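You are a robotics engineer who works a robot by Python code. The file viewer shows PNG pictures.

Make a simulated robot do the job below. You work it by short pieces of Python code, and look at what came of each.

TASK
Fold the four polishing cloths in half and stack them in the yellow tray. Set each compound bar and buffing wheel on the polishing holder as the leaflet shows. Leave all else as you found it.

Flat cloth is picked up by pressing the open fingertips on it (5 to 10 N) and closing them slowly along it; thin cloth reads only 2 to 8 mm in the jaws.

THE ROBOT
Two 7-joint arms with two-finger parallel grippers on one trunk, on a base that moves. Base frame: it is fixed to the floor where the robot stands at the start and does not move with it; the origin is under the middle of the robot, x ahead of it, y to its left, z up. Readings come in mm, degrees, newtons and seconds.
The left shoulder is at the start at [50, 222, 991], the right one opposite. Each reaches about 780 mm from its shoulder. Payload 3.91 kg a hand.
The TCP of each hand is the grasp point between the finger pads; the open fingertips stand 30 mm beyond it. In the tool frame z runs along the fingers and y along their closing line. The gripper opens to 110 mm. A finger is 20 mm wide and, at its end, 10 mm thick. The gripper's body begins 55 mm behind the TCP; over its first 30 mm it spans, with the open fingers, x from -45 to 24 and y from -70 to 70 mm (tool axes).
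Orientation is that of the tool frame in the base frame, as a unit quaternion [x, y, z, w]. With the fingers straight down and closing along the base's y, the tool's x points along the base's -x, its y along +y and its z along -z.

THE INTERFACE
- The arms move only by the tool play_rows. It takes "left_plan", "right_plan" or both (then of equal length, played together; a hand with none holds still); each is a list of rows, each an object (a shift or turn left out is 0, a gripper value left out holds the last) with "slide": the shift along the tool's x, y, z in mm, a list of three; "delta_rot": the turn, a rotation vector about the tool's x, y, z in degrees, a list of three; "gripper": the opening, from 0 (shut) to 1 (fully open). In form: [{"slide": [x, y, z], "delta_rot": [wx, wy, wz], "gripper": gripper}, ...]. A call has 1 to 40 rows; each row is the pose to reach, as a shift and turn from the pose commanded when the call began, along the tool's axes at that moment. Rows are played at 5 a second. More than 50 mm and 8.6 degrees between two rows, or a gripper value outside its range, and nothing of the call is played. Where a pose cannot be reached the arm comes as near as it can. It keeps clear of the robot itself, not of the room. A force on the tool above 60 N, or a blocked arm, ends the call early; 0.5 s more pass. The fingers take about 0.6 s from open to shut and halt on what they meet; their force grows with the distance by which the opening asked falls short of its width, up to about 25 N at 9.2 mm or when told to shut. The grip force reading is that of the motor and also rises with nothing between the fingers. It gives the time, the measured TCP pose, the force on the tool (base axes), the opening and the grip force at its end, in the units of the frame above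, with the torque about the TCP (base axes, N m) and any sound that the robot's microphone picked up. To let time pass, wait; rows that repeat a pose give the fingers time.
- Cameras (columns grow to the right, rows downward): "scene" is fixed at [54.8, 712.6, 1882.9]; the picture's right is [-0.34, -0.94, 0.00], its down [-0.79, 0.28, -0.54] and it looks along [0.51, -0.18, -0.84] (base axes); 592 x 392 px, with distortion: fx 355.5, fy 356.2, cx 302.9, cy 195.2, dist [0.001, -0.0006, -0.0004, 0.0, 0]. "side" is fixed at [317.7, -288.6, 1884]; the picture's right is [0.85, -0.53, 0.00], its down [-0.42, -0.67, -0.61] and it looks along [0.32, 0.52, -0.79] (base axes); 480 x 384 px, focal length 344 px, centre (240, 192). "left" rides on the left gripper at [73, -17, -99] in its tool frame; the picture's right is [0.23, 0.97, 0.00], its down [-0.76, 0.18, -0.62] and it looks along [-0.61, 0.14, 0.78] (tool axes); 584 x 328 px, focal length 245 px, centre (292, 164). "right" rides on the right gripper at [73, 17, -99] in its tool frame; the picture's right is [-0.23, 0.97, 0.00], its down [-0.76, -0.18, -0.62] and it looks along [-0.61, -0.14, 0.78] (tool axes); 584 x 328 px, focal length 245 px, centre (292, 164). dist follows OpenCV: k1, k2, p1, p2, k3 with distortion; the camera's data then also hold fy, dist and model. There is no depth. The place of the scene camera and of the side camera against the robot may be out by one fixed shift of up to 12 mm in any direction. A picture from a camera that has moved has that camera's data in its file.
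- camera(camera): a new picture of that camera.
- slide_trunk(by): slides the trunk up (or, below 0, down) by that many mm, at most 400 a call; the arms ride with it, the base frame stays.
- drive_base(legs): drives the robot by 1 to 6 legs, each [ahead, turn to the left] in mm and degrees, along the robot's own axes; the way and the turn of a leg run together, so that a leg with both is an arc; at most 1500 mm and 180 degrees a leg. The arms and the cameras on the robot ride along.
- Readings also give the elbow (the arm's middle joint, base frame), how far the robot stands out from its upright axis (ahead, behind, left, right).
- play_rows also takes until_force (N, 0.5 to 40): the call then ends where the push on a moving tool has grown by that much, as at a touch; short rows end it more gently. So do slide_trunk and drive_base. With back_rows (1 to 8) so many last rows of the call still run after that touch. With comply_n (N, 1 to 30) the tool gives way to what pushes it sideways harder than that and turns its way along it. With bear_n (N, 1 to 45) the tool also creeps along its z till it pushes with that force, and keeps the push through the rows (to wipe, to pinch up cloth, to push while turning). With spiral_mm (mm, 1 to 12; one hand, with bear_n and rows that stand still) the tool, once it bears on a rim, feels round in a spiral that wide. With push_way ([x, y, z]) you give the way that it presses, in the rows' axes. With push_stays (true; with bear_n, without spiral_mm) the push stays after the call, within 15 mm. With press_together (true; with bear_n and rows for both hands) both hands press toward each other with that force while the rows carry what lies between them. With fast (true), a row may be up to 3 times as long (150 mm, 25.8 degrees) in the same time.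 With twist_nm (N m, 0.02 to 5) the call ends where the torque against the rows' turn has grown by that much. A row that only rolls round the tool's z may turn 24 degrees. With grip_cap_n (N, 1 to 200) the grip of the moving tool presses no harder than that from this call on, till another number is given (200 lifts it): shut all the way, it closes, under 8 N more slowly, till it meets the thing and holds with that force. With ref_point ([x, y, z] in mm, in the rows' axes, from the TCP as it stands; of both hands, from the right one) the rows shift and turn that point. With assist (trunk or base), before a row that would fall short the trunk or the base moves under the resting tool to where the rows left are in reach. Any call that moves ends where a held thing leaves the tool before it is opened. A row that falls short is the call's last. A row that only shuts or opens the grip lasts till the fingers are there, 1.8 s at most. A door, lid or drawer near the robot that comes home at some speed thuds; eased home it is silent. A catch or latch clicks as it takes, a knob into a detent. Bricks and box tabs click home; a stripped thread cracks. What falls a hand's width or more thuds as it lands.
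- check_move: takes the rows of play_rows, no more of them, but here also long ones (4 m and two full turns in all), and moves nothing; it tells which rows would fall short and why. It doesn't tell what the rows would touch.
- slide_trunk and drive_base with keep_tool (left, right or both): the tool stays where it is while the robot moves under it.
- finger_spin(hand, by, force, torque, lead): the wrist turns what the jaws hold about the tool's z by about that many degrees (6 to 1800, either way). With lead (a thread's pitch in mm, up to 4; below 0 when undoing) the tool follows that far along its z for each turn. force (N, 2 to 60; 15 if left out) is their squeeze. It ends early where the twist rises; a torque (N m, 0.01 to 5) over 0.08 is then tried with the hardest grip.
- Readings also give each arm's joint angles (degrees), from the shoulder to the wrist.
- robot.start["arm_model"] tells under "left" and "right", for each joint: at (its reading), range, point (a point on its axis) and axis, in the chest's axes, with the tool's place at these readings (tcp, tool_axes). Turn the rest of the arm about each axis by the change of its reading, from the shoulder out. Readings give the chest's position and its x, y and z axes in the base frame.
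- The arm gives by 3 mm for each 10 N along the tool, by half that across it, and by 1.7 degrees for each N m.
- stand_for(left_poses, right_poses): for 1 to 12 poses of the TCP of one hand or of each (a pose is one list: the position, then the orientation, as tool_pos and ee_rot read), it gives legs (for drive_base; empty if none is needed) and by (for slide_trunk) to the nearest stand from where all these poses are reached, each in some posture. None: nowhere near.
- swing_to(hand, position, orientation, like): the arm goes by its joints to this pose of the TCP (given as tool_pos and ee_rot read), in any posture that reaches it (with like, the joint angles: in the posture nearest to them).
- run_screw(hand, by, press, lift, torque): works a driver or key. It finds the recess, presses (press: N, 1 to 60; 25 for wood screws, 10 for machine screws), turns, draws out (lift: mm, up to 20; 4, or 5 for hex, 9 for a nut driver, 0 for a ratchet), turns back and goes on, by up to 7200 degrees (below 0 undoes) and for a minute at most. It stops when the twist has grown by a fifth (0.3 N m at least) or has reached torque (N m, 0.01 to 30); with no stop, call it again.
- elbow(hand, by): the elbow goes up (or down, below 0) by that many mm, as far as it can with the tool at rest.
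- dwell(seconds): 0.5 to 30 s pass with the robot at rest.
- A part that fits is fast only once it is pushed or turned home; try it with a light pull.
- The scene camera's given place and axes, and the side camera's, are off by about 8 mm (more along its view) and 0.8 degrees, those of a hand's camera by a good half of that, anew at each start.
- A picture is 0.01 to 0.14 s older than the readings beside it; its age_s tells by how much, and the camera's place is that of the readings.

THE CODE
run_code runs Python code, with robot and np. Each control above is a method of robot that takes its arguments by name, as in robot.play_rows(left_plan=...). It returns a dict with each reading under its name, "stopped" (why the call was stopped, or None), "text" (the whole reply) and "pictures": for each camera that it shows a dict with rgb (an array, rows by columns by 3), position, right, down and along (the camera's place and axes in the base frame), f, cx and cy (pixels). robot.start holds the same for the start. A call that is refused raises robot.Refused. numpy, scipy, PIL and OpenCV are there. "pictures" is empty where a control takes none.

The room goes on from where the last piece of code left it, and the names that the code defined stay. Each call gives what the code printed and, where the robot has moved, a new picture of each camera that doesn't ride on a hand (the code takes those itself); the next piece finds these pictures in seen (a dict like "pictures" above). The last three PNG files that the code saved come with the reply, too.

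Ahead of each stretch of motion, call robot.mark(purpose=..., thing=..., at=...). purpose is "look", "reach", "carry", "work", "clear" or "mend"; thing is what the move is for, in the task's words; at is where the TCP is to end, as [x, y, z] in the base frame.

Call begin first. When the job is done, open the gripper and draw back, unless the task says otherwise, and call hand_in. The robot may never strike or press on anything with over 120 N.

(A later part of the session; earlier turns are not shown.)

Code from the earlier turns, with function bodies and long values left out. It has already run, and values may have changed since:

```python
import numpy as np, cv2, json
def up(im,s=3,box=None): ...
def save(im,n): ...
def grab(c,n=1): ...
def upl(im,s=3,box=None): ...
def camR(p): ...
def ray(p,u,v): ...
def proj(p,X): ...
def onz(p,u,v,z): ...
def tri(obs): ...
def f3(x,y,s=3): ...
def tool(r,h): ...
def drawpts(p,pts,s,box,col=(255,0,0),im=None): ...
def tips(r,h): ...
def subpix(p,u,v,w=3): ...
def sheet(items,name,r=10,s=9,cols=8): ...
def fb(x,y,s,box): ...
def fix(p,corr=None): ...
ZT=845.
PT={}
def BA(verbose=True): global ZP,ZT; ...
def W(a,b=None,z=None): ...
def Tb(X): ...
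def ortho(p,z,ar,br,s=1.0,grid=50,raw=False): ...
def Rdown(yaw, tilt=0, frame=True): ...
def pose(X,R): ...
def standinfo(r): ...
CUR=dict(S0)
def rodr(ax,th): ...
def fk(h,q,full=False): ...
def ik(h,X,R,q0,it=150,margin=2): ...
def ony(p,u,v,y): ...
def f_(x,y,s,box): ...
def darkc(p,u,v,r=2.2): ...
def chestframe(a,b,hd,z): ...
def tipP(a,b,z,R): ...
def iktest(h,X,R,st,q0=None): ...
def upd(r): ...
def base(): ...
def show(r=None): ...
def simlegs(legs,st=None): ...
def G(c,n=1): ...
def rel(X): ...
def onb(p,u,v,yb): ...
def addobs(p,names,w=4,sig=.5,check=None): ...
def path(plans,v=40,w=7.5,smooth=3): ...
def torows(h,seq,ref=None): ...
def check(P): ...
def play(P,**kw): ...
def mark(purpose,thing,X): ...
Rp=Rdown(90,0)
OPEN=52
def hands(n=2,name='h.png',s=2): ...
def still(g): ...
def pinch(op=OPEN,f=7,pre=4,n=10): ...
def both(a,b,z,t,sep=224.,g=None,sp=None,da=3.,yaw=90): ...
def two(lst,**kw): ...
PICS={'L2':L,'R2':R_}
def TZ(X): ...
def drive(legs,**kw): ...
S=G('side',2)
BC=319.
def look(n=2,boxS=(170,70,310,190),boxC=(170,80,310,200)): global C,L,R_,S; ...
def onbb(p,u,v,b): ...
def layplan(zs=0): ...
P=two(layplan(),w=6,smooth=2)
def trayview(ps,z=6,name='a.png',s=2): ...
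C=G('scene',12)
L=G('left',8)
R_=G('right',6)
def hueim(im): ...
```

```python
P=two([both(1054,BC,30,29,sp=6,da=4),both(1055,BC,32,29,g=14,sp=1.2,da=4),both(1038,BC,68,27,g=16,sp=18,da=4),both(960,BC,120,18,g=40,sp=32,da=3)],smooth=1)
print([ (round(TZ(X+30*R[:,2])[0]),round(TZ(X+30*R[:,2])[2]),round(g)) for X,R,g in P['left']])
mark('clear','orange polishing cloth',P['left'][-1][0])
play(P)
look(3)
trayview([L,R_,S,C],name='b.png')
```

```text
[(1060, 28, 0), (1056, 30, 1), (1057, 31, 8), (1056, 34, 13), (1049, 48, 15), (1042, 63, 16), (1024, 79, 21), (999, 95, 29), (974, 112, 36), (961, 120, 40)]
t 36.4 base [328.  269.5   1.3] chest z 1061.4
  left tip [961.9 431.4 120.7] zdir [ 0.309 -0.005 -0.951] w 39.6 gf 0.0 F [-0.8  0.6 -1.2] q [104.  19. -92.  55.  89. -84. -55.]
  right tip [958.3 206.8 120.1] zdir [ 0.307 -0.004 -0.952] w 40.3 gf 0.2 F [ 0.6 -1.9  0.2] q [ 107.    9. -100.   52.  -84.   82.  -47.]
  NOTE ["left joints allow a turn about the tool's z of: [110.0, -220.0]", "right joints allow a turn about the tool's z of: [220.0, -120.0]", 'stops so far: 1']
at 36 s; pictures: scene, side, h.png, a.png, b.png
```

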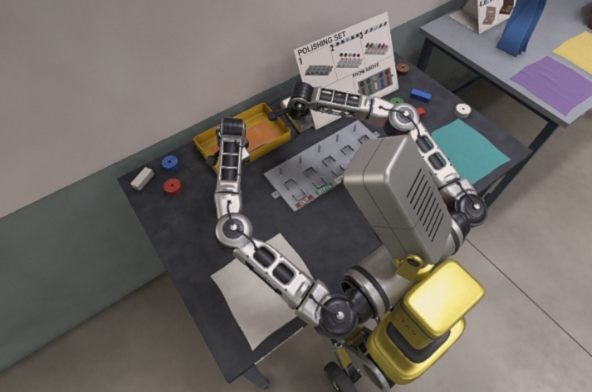

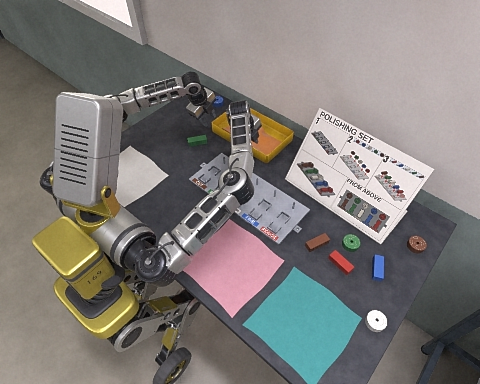

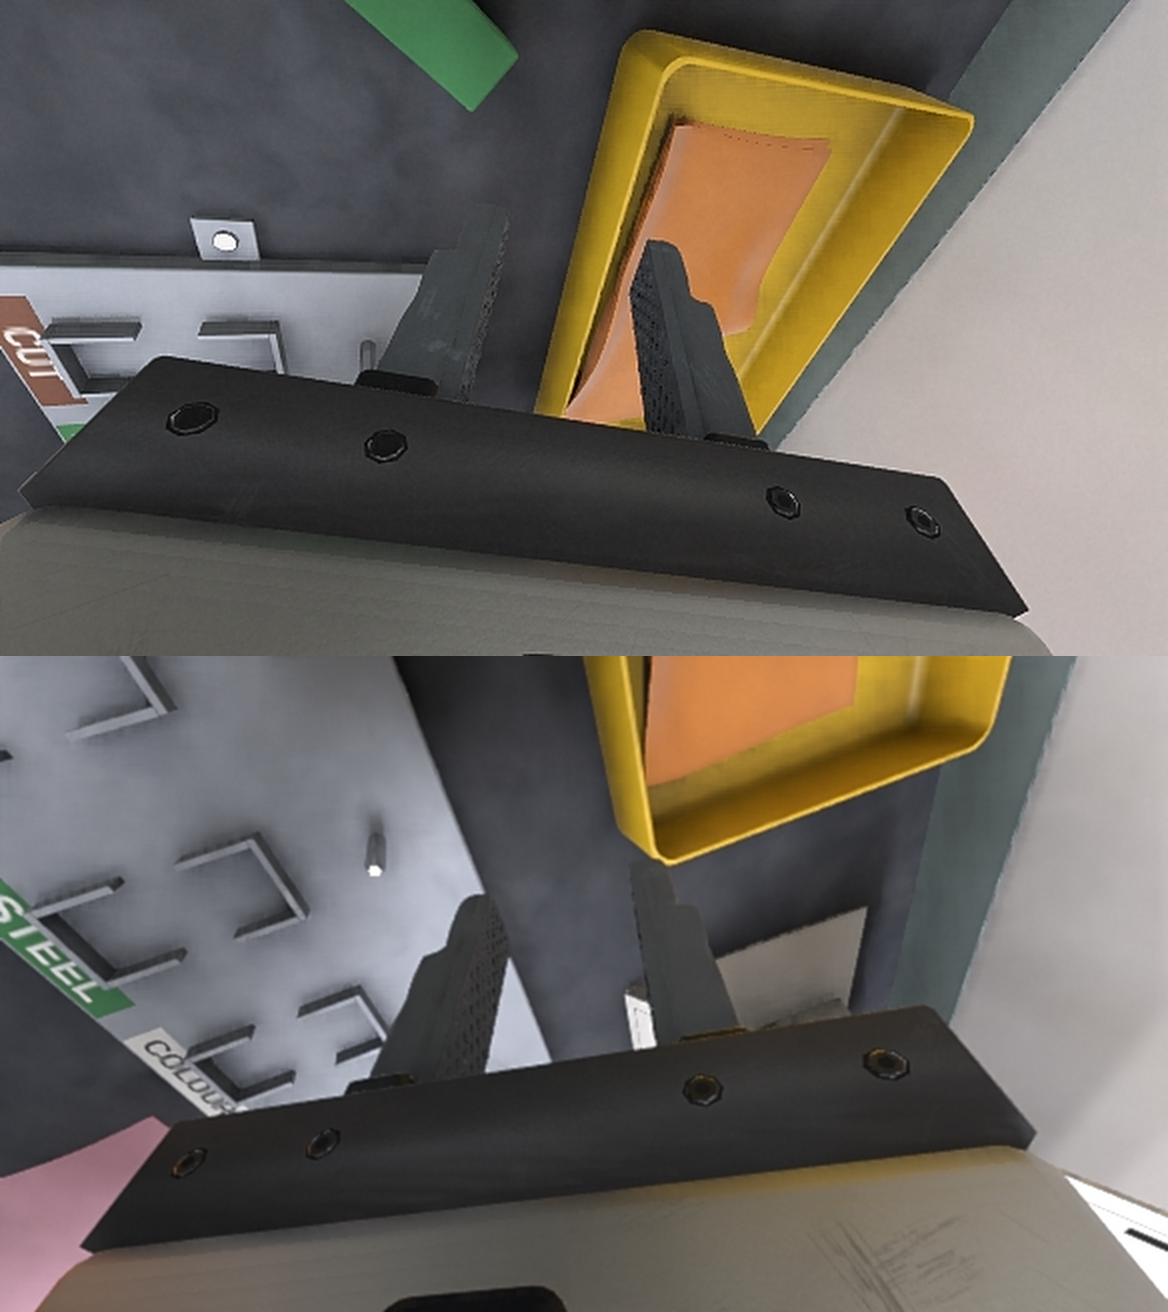

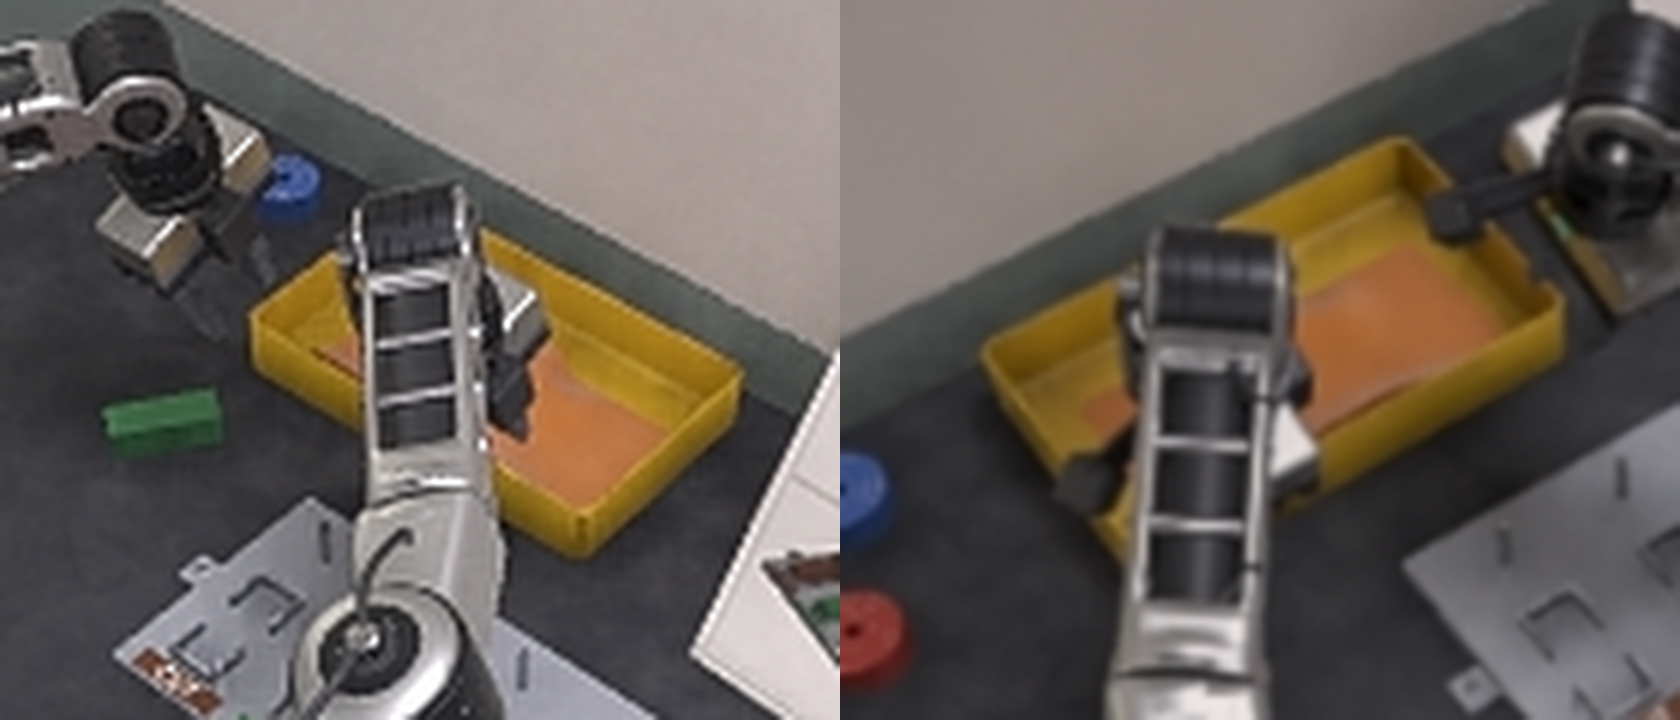

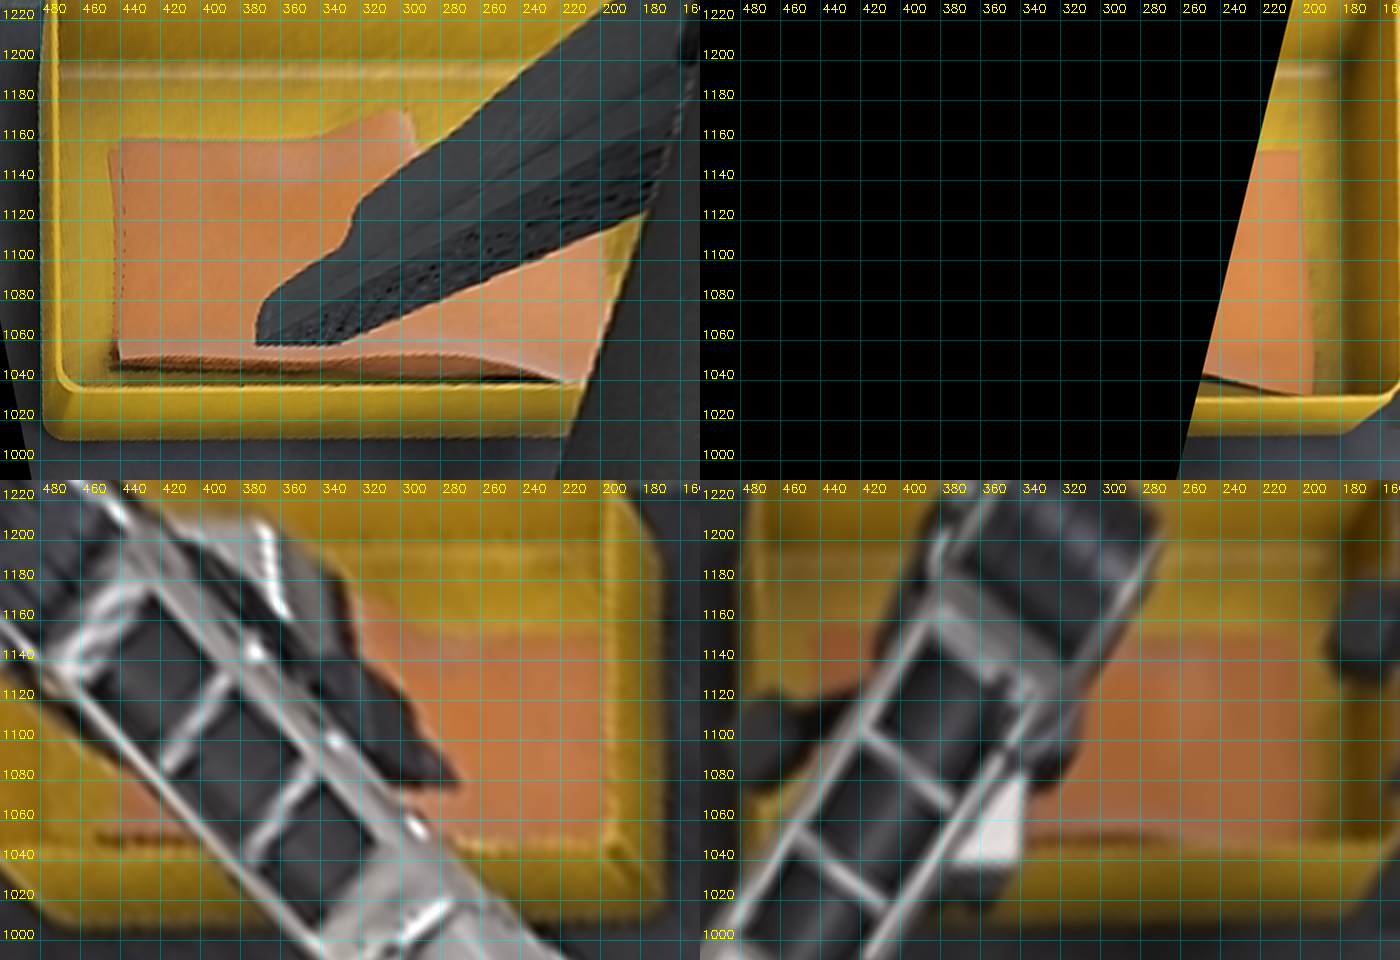

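```python
PICS['L3']=L;PICS['R3']=R_
def cloth_c(k):
    c=np.mean([Tb(PT[k+'_'+c]) for c in('fl','fr','nl','nr')],0);return c[0]+2.0,c[1]-3.5
for k in('or','white','pk','te'): print(k,cloth_c(k))
ca,cb=cloth_c('white')
P=two([both(ca+25,cb-15,60,0,g=OPEN),both(ca,cb,25,0,g=OPEN,sp=28),both(ca,cb,6.5,0,sp=18)])
check(P)
st=(*base(),1061.3)
for k in('white','pk'):
  ca,cb=cloth_c(k)
  for h,i in(('left',0),('right',1)):
    q=CUR[h+'_joint angles']
    for e in [both(800,(cb+320)/2,90,10),both(ca,cb,3,0),both(ca+40,cb,180,10)]:
        r=iktest(h,e[i][0],e[i][1],st,q);q=r[0];print(k,h,*r)
```

```text
or (np.float64(590.203622103172), np.float64(266.6531233771219))
white (np.float64(590.1134008301291), np.float64(551.8345101454269))
pk (np.float64(590.5911921544114), np.float64(-18.459248621479016))
te (np.float64(590.5171242295626), np.float64(-303.8439413884069))
16 rows: every row is in reach
white left [105.3  55.8 -92.5 100.5  93.4 -91.1 -46.5] 0.0 0.0 [228. 457.  48.] 405
white left [100.9 100.7 -97.5 131.3  90.6 -93.7 -60.5] 0.0 0.0 [ 15. 518.  -9.] 278
white left [ 164.1   87.1 -125.8  118.5  106.9 -113.   -57.3] 0.2 0.0 [ 70. 519.  27.] 334
white right [109.6   4.4 -97.8  79.3 -79.3  85.1 -15. ] 0.0 0.0 [ 332. -226.   97.] 476
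white right [103.8 -17.6 -97.8  90.1 -76.6  78.3  16.6] 0.0 0.0 [ 320. -114.   63.] 442
white right [122.  -15.9 -82.2  78.3 -69.5  95.8   7.9] 0.0 0.0 [ 287. -122.  151.] 479
pk left [104.3  10.  -90.9  83.9  94.2 -90.1 -17.5] 0.1 0.0 [338. 254.  73.] 462
pk left [ 97.  -20.4 -93.   86.1  96.9 -85.   14.7] 0.0 0.0 [320. 100.  32.] 455
pk left [ 116.6  -20.5  -76.3   74.1  103.1 -101.2    6.5] 0.0 0.0 [291. 100. 126.] 492
pk right [ 113.7   53.4 -102.6  104.9  -82.7   86.6  -38.3] 0.0 0.0 [ 229. -449.   74.] 389
pk right [ 113.6  107.5 -107.   132.4  -91.4   98.8  -62.9] 0.0 0.0 [ -13. -512.  -34.] 273
pk right [ 62.9  95.6 -24.2 119.5 -72.  113.  -59.2] 0.1 0.0 [  40. -519.   26.] 330
at 36 s; pictures: scene, side
```

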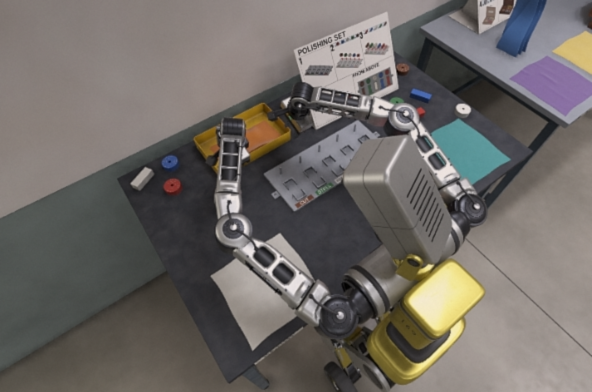

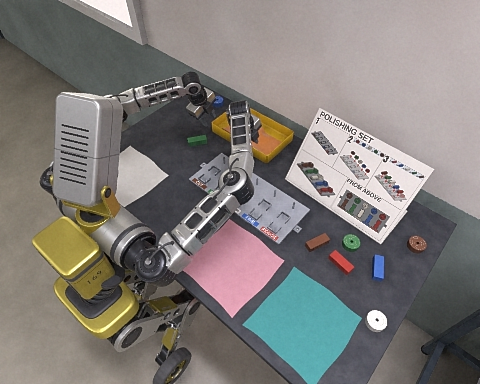

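```python
mark('reach','white polishing cloth',P['left'][-1][0])
play(P)
L,R_=hands();PICS['L4']=L;PICS['R4']=R_
for p,ns in((L,['white_nl','white_fl']),(R_,['white_nr','white_fr'])):
    for n in ns:
        u,v=subpix(p,*proj(fix(p),PT[n]),4);print(n,TZ(onz(fix(p),u,v,ZT+1)),TZ(PT[n]))
```

```text
t 40.0 base [328.  269.5   1.3] chest z 1061.3
  left tip [592.2 664.9   7.1] zdir [ 0.002  0.004 -1.   ] w 52.5 gf 0.1 F [-0.5  0.3 -0.5] q [102. 100. -97. 132.  91. -94. -60.]
  right tip [589.7 440.2   6.2] zdir [-0.001  0.002 -1.   ] w 51.2 gf 0.1 F [-0.2 -0.7  2.3] q [107. -18. -99.  90. -74.  76.  16.]
  NOTE ["left joints allow a turn about the tool's z of: [110.0, -230.0]", "right joints allow a turn about the tool's z of: [140.0, -190.0]", 'stops so far: 1']
white_nl [463.5 683.3   1. ] [463.5 683.5   1. ]
white_fl [717.3 675.6   1. ] [716.8 677.6   1.1]
white_nr [458.8 433.3   1. ] [459.6 433.6   1. ]
white_fr [712.3 426.5   1. ] [712.6 426.6   0.6]
at 40 s; pictures: scene, side, h.png
```

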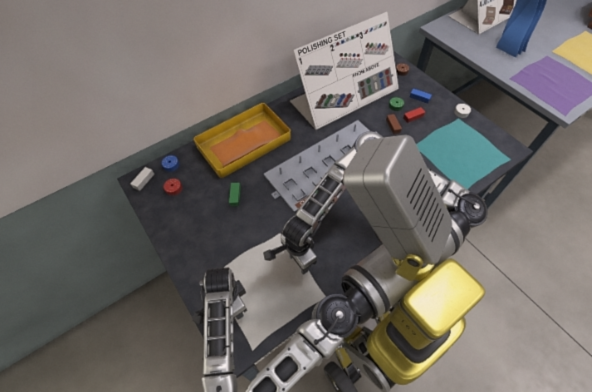

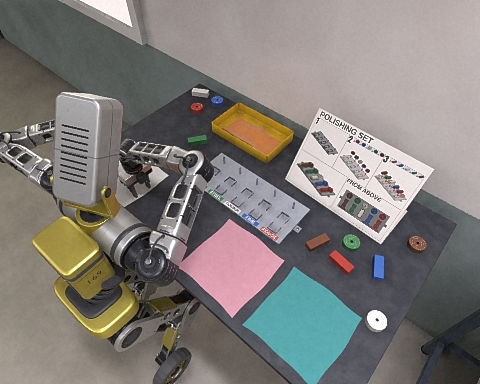

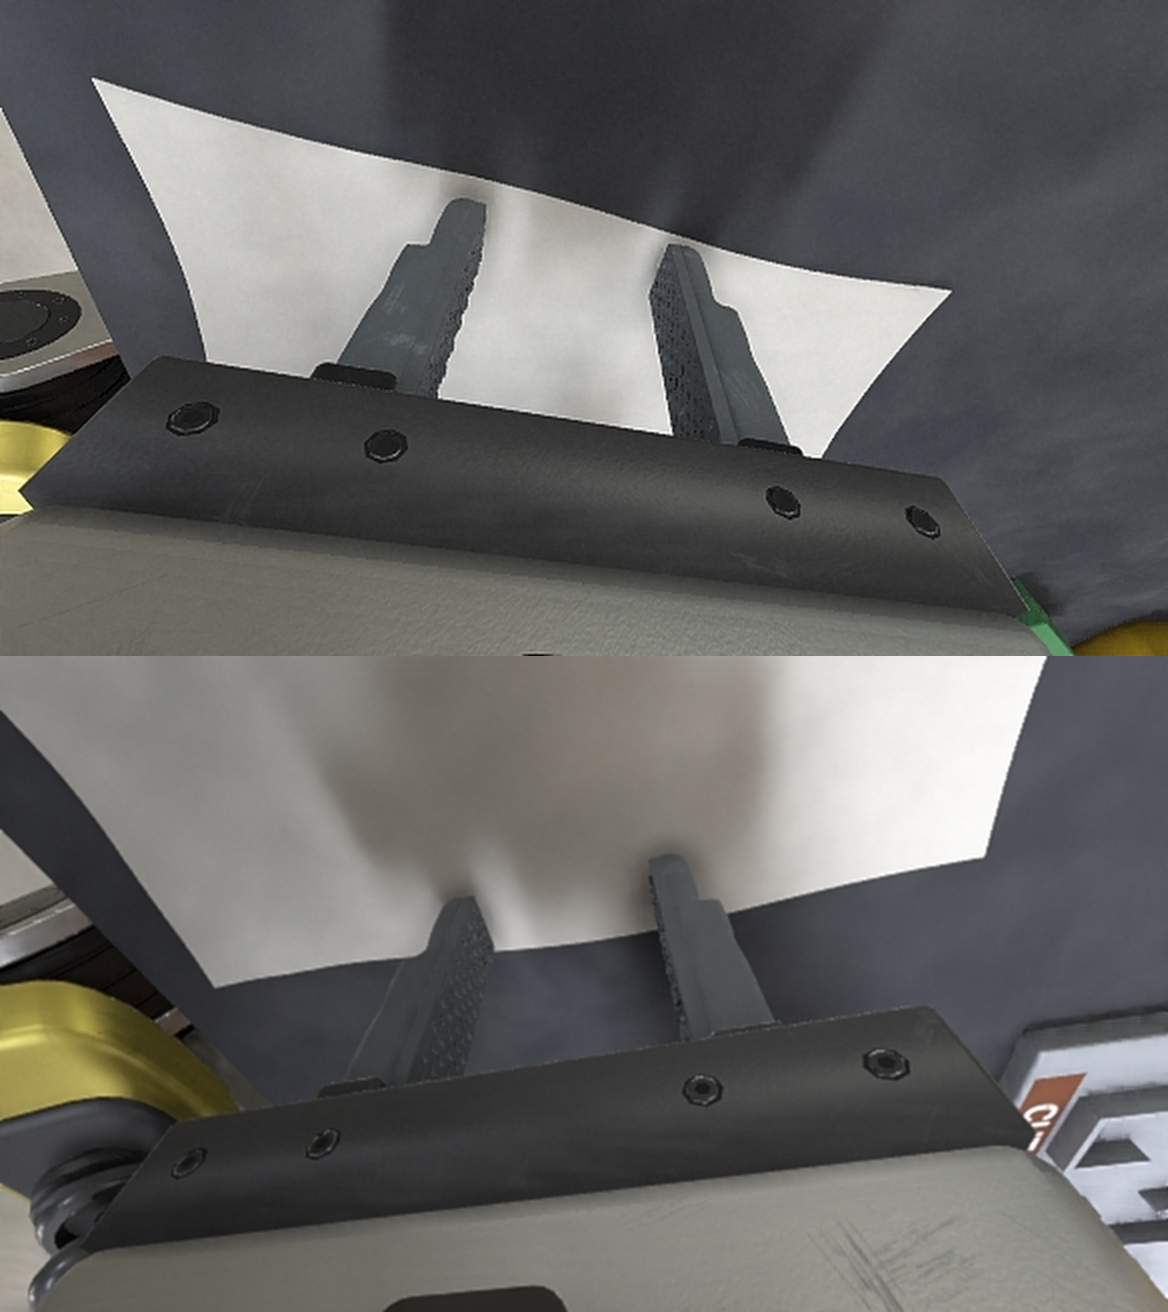

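```python
addobs(L,['white_nl','white_fl'],sig=.7);addobs(R_,['white_nr','white_fr'],sig=.7)
S=G('side',6);C=G('scene',6);trayview([S,C],name='b.png')
mark('work','white polishing cloth',tipP(592,664,3,Rp))
r=pinch(pre=3,n=9)
L,R_=hands()
lift=[both(590,551.5,110,0,sp=25),both(680,500,182,12,sp=32),both(930,350,190,42,sp=38),both(1158,BC,175,75,sp=30,da=5)]
P=two(lift);check(P)
```

```text
white_nl [0.  0.4]; white_fl [-1.5  2.6]; 
white_nr [-0.6  0.6]; white_fr [-0.1  0.6]; 
t 42.9 base [328.  269.5   1.3] chest z 1061.3
  left tip [592.3 664.7   3.3] zdir [ 0.004  0.005 -1.   ] w 2.0 gf 21.0 F [-0.8  0.7  6.2] q [101. 100. -97. 132.  90. -94. -60.]
  right tip [588.2 440.3   3.5] zdir [ 0.     0.003 -1.   ] w 2.0 gf 24.8 F [-2.4 -0.9  7.2] q [ 107.  -18. -100.   90.  -74.   76.   16.]
['left_mean force: [-1.11, 0.09, 5.8]', 'right_mean force: [-0.19, -0.65, 5.8]', "left joints allow a turn about the tool's z of: [110.0, -230.0]", "right joints allow a turn about the tool's z of: [140.0, -190.0]", 'stops so far: 1']
26 rows: every row is in reach
at 43 s; pictures: scene, side, b.png, h.png
```

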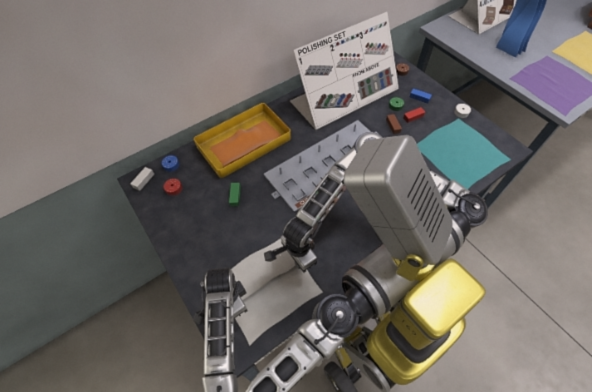

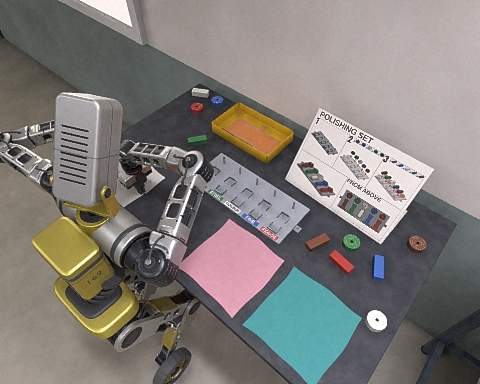

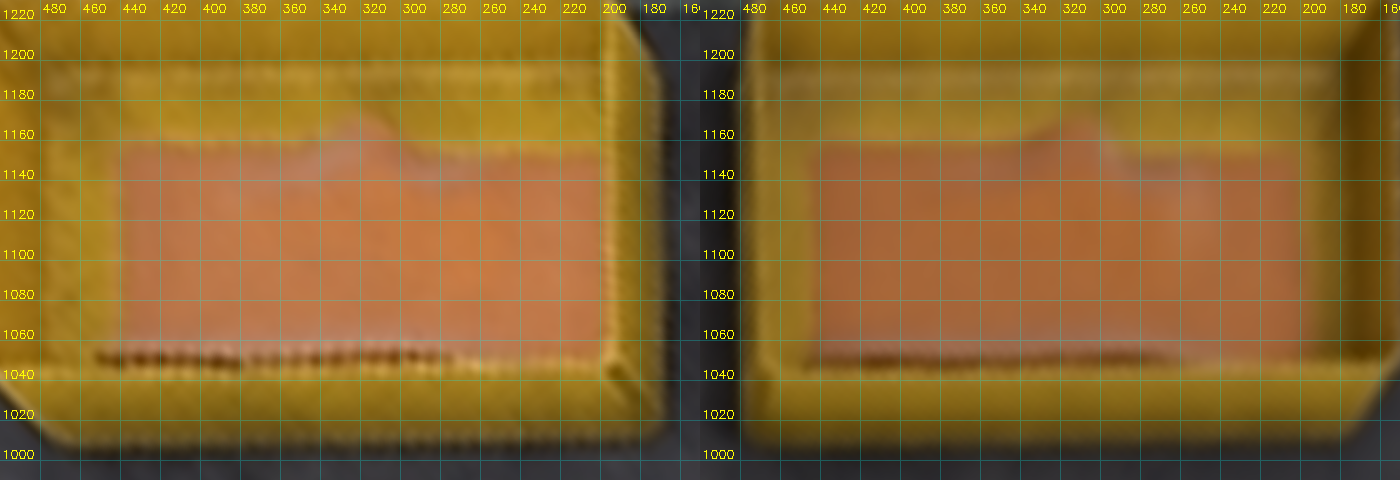

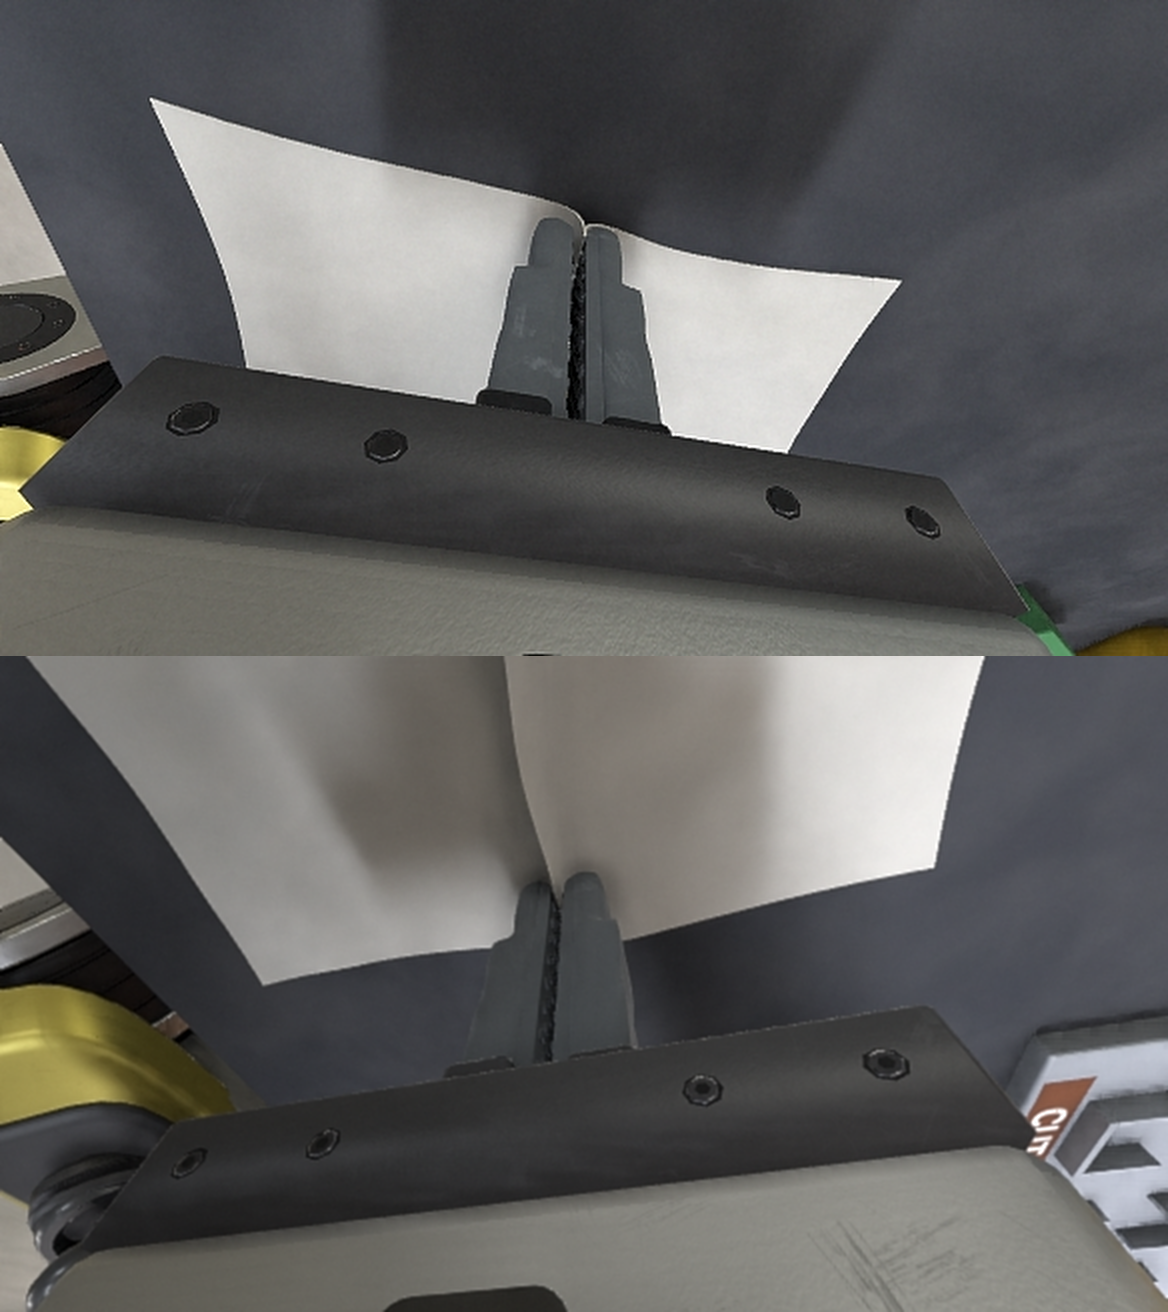

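```python
mark('carry','white polishing cloth',P['left'][-1][0])
play(P)
look(1)
```

```text
t 48.5 base [328.  269.5   1.3] chest z 1060.9
  left tip [1161.3  431.3  170.1] zdir [ 0.964 -0.001 -0.265] w 2.0 gf 20.6 F [-0.3  1.  -1.3] q [ 91.   5. -87.  26.  41. -26. -41.]
  right tip [1156.9  208.   173.4] zdir [ 0.967 -0.001 -0.256] w 2.0 gf 25.0 F [-0.5 -0.6 -1.1] q [  95.   -5. -109.   20. -131.   28.  -26.]
  NOTE ["left joints allow a turn about the tool's z of: [150.0, -260.0]", "right joints allow a turn about the tool's z of: [210.0, -150.0]", 'stops so far: 1']
at 49 s; pictures: scene, side, h.png, a.png
```

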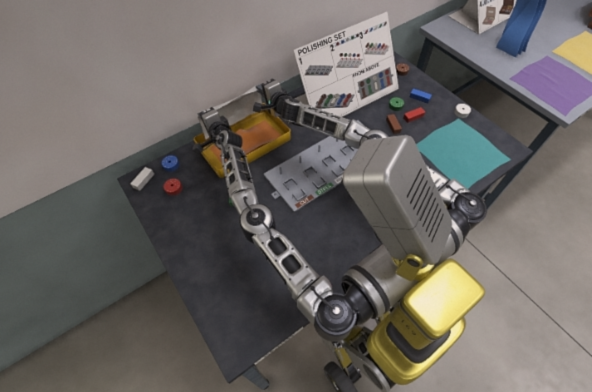

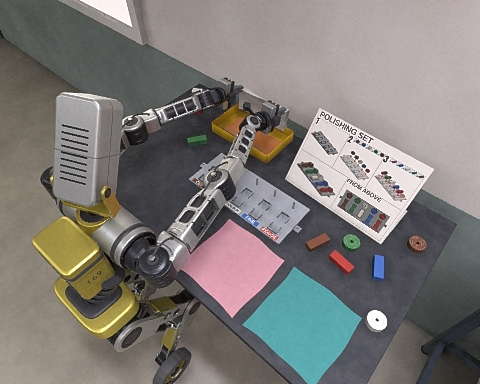

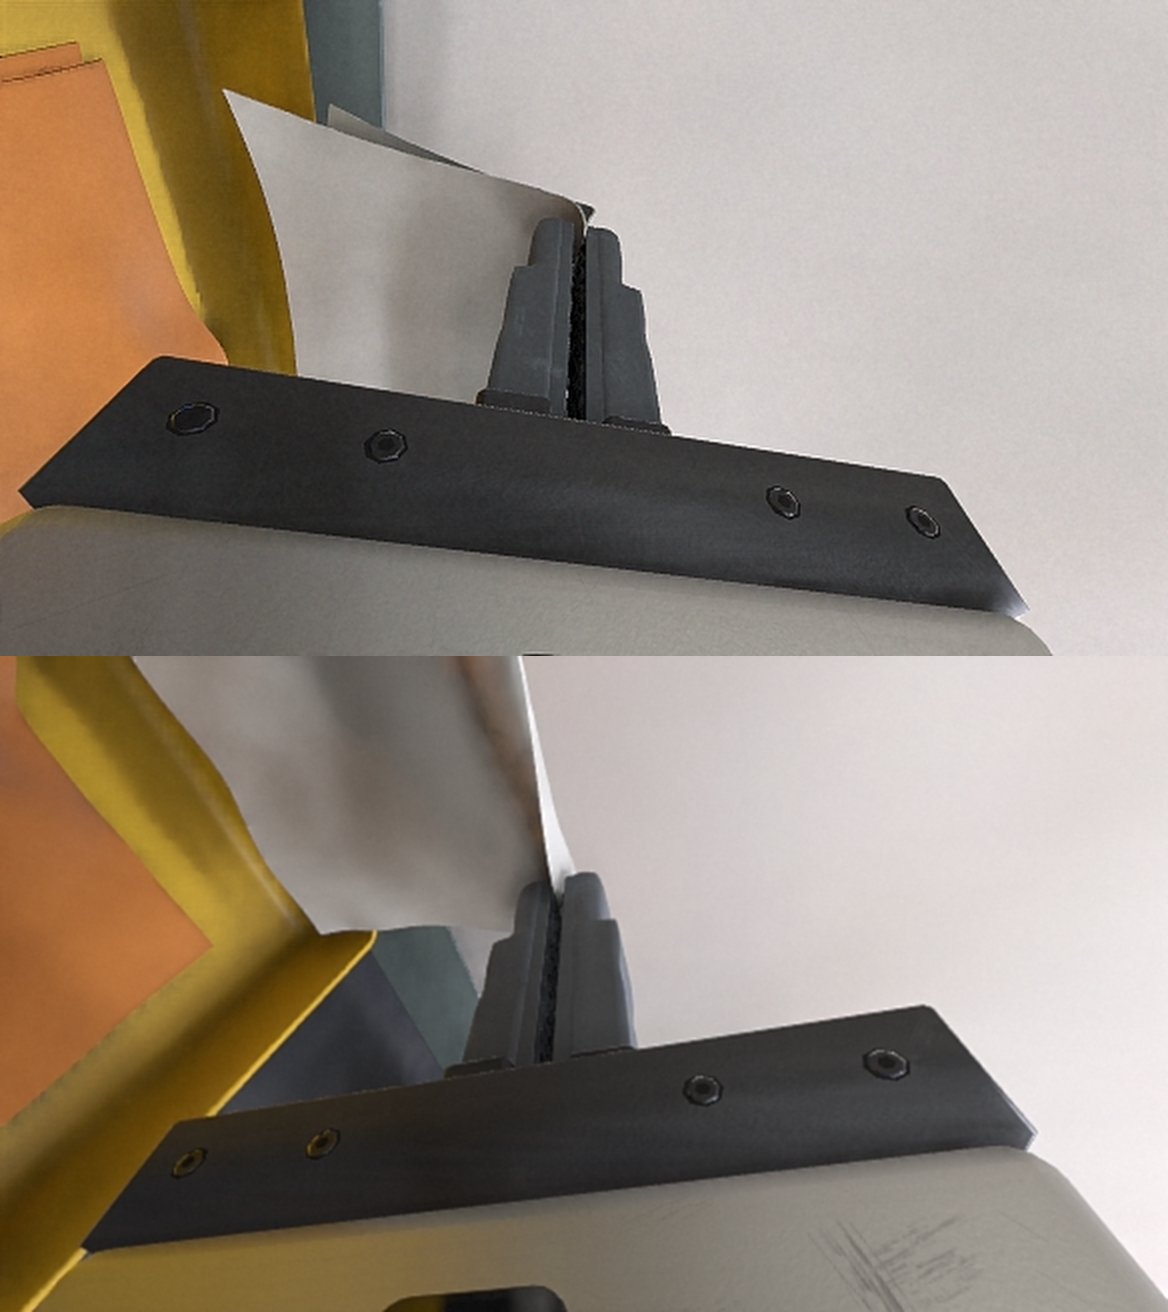

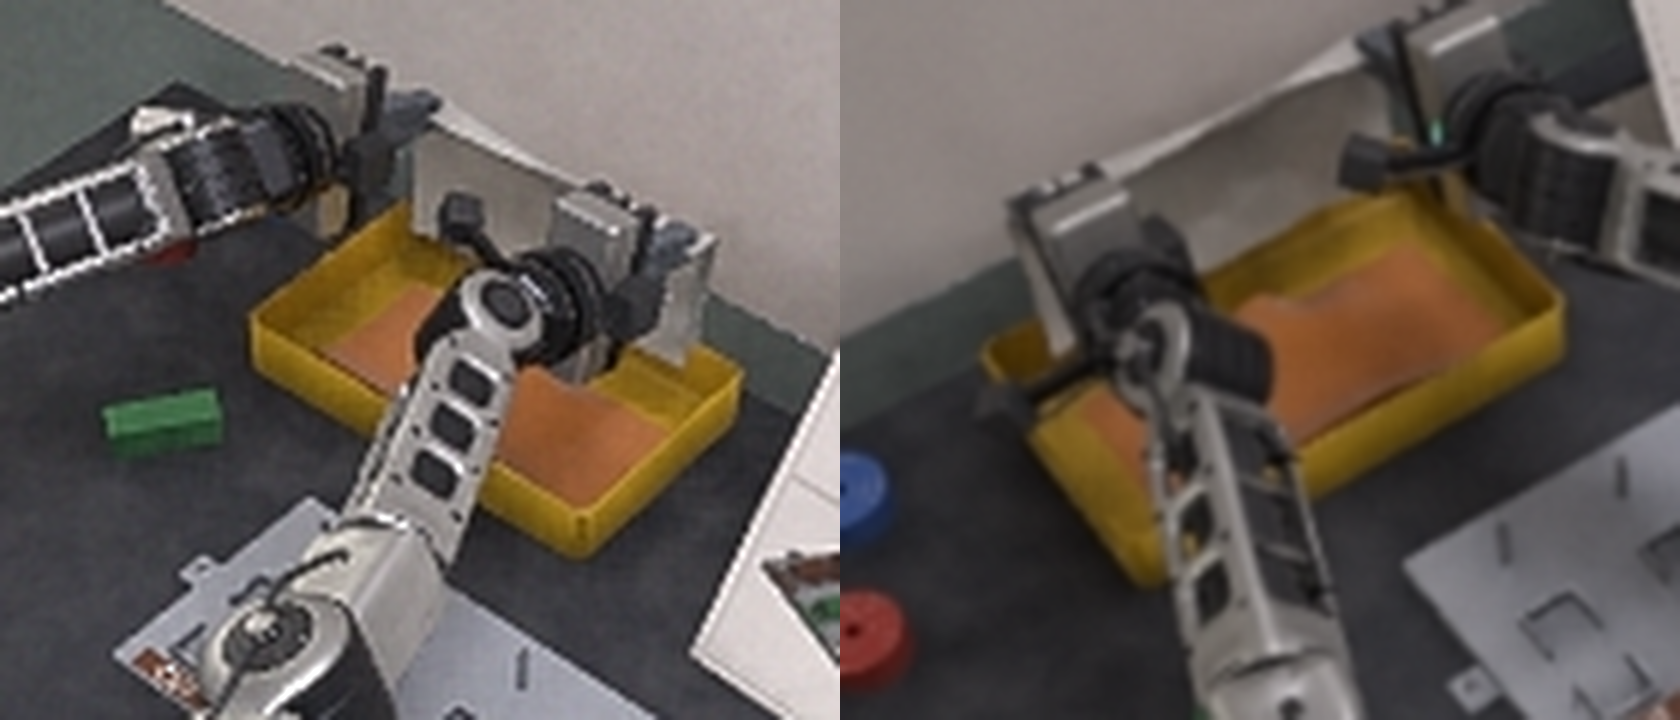

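```python
def layrows(zs,da_=0):
    T=[(1158,154,75),(1157,129,74),(1144,112,66),(1124,95,57.7),(1104,78,49.5),(1085,60,41.5),(1069,44,35),(1059,34,31),(1055,30,29)]
    P={'left':[],'right':[]}
    for i,(a,z,t) in enumerate(T):
        l,r=both(a+da_*min(1,i/4),BC,z+zs,t,da=5)
        P['left'].append((l[0],l[1],0.));P['right'].append((r[0],r[1],0.))
    return P
P=layrows(4)
mark('carry','white polishing cloth',P['left'][-1][0])
play(P)
look(2);trayview([L,R_,S,C],z=10,name='b.png')
```

```text
t 51.6 base [328.  269.5   1.3] chest z 1062.2
  left tip [1057.5  430.4   33.7] zdir [ 0.488 -0.005 -0.873] w 2.0 gf 20.1 F [-0.6  0.2  0.1] q [ 89.   4. -81.  24.  72. -65. -70.]
  right tip [1052.6  207.4   34.5] zdir [ 0.483  0.006 -0.876] w 2.0 gf 24.9 F [1.6 0.5 0.8] q [ 92.  -6. -94.  16. -97.  64. -64.]
  NOTE ["left joints allow a turn about the tool's z of: [100.0, -240.0]", "right joints allow a turn about the tool's z of: [240.0, -110.0]", 'stops so far: 1']
at 52 s; pictures: scene, side, h.png, a.png, b.png
```

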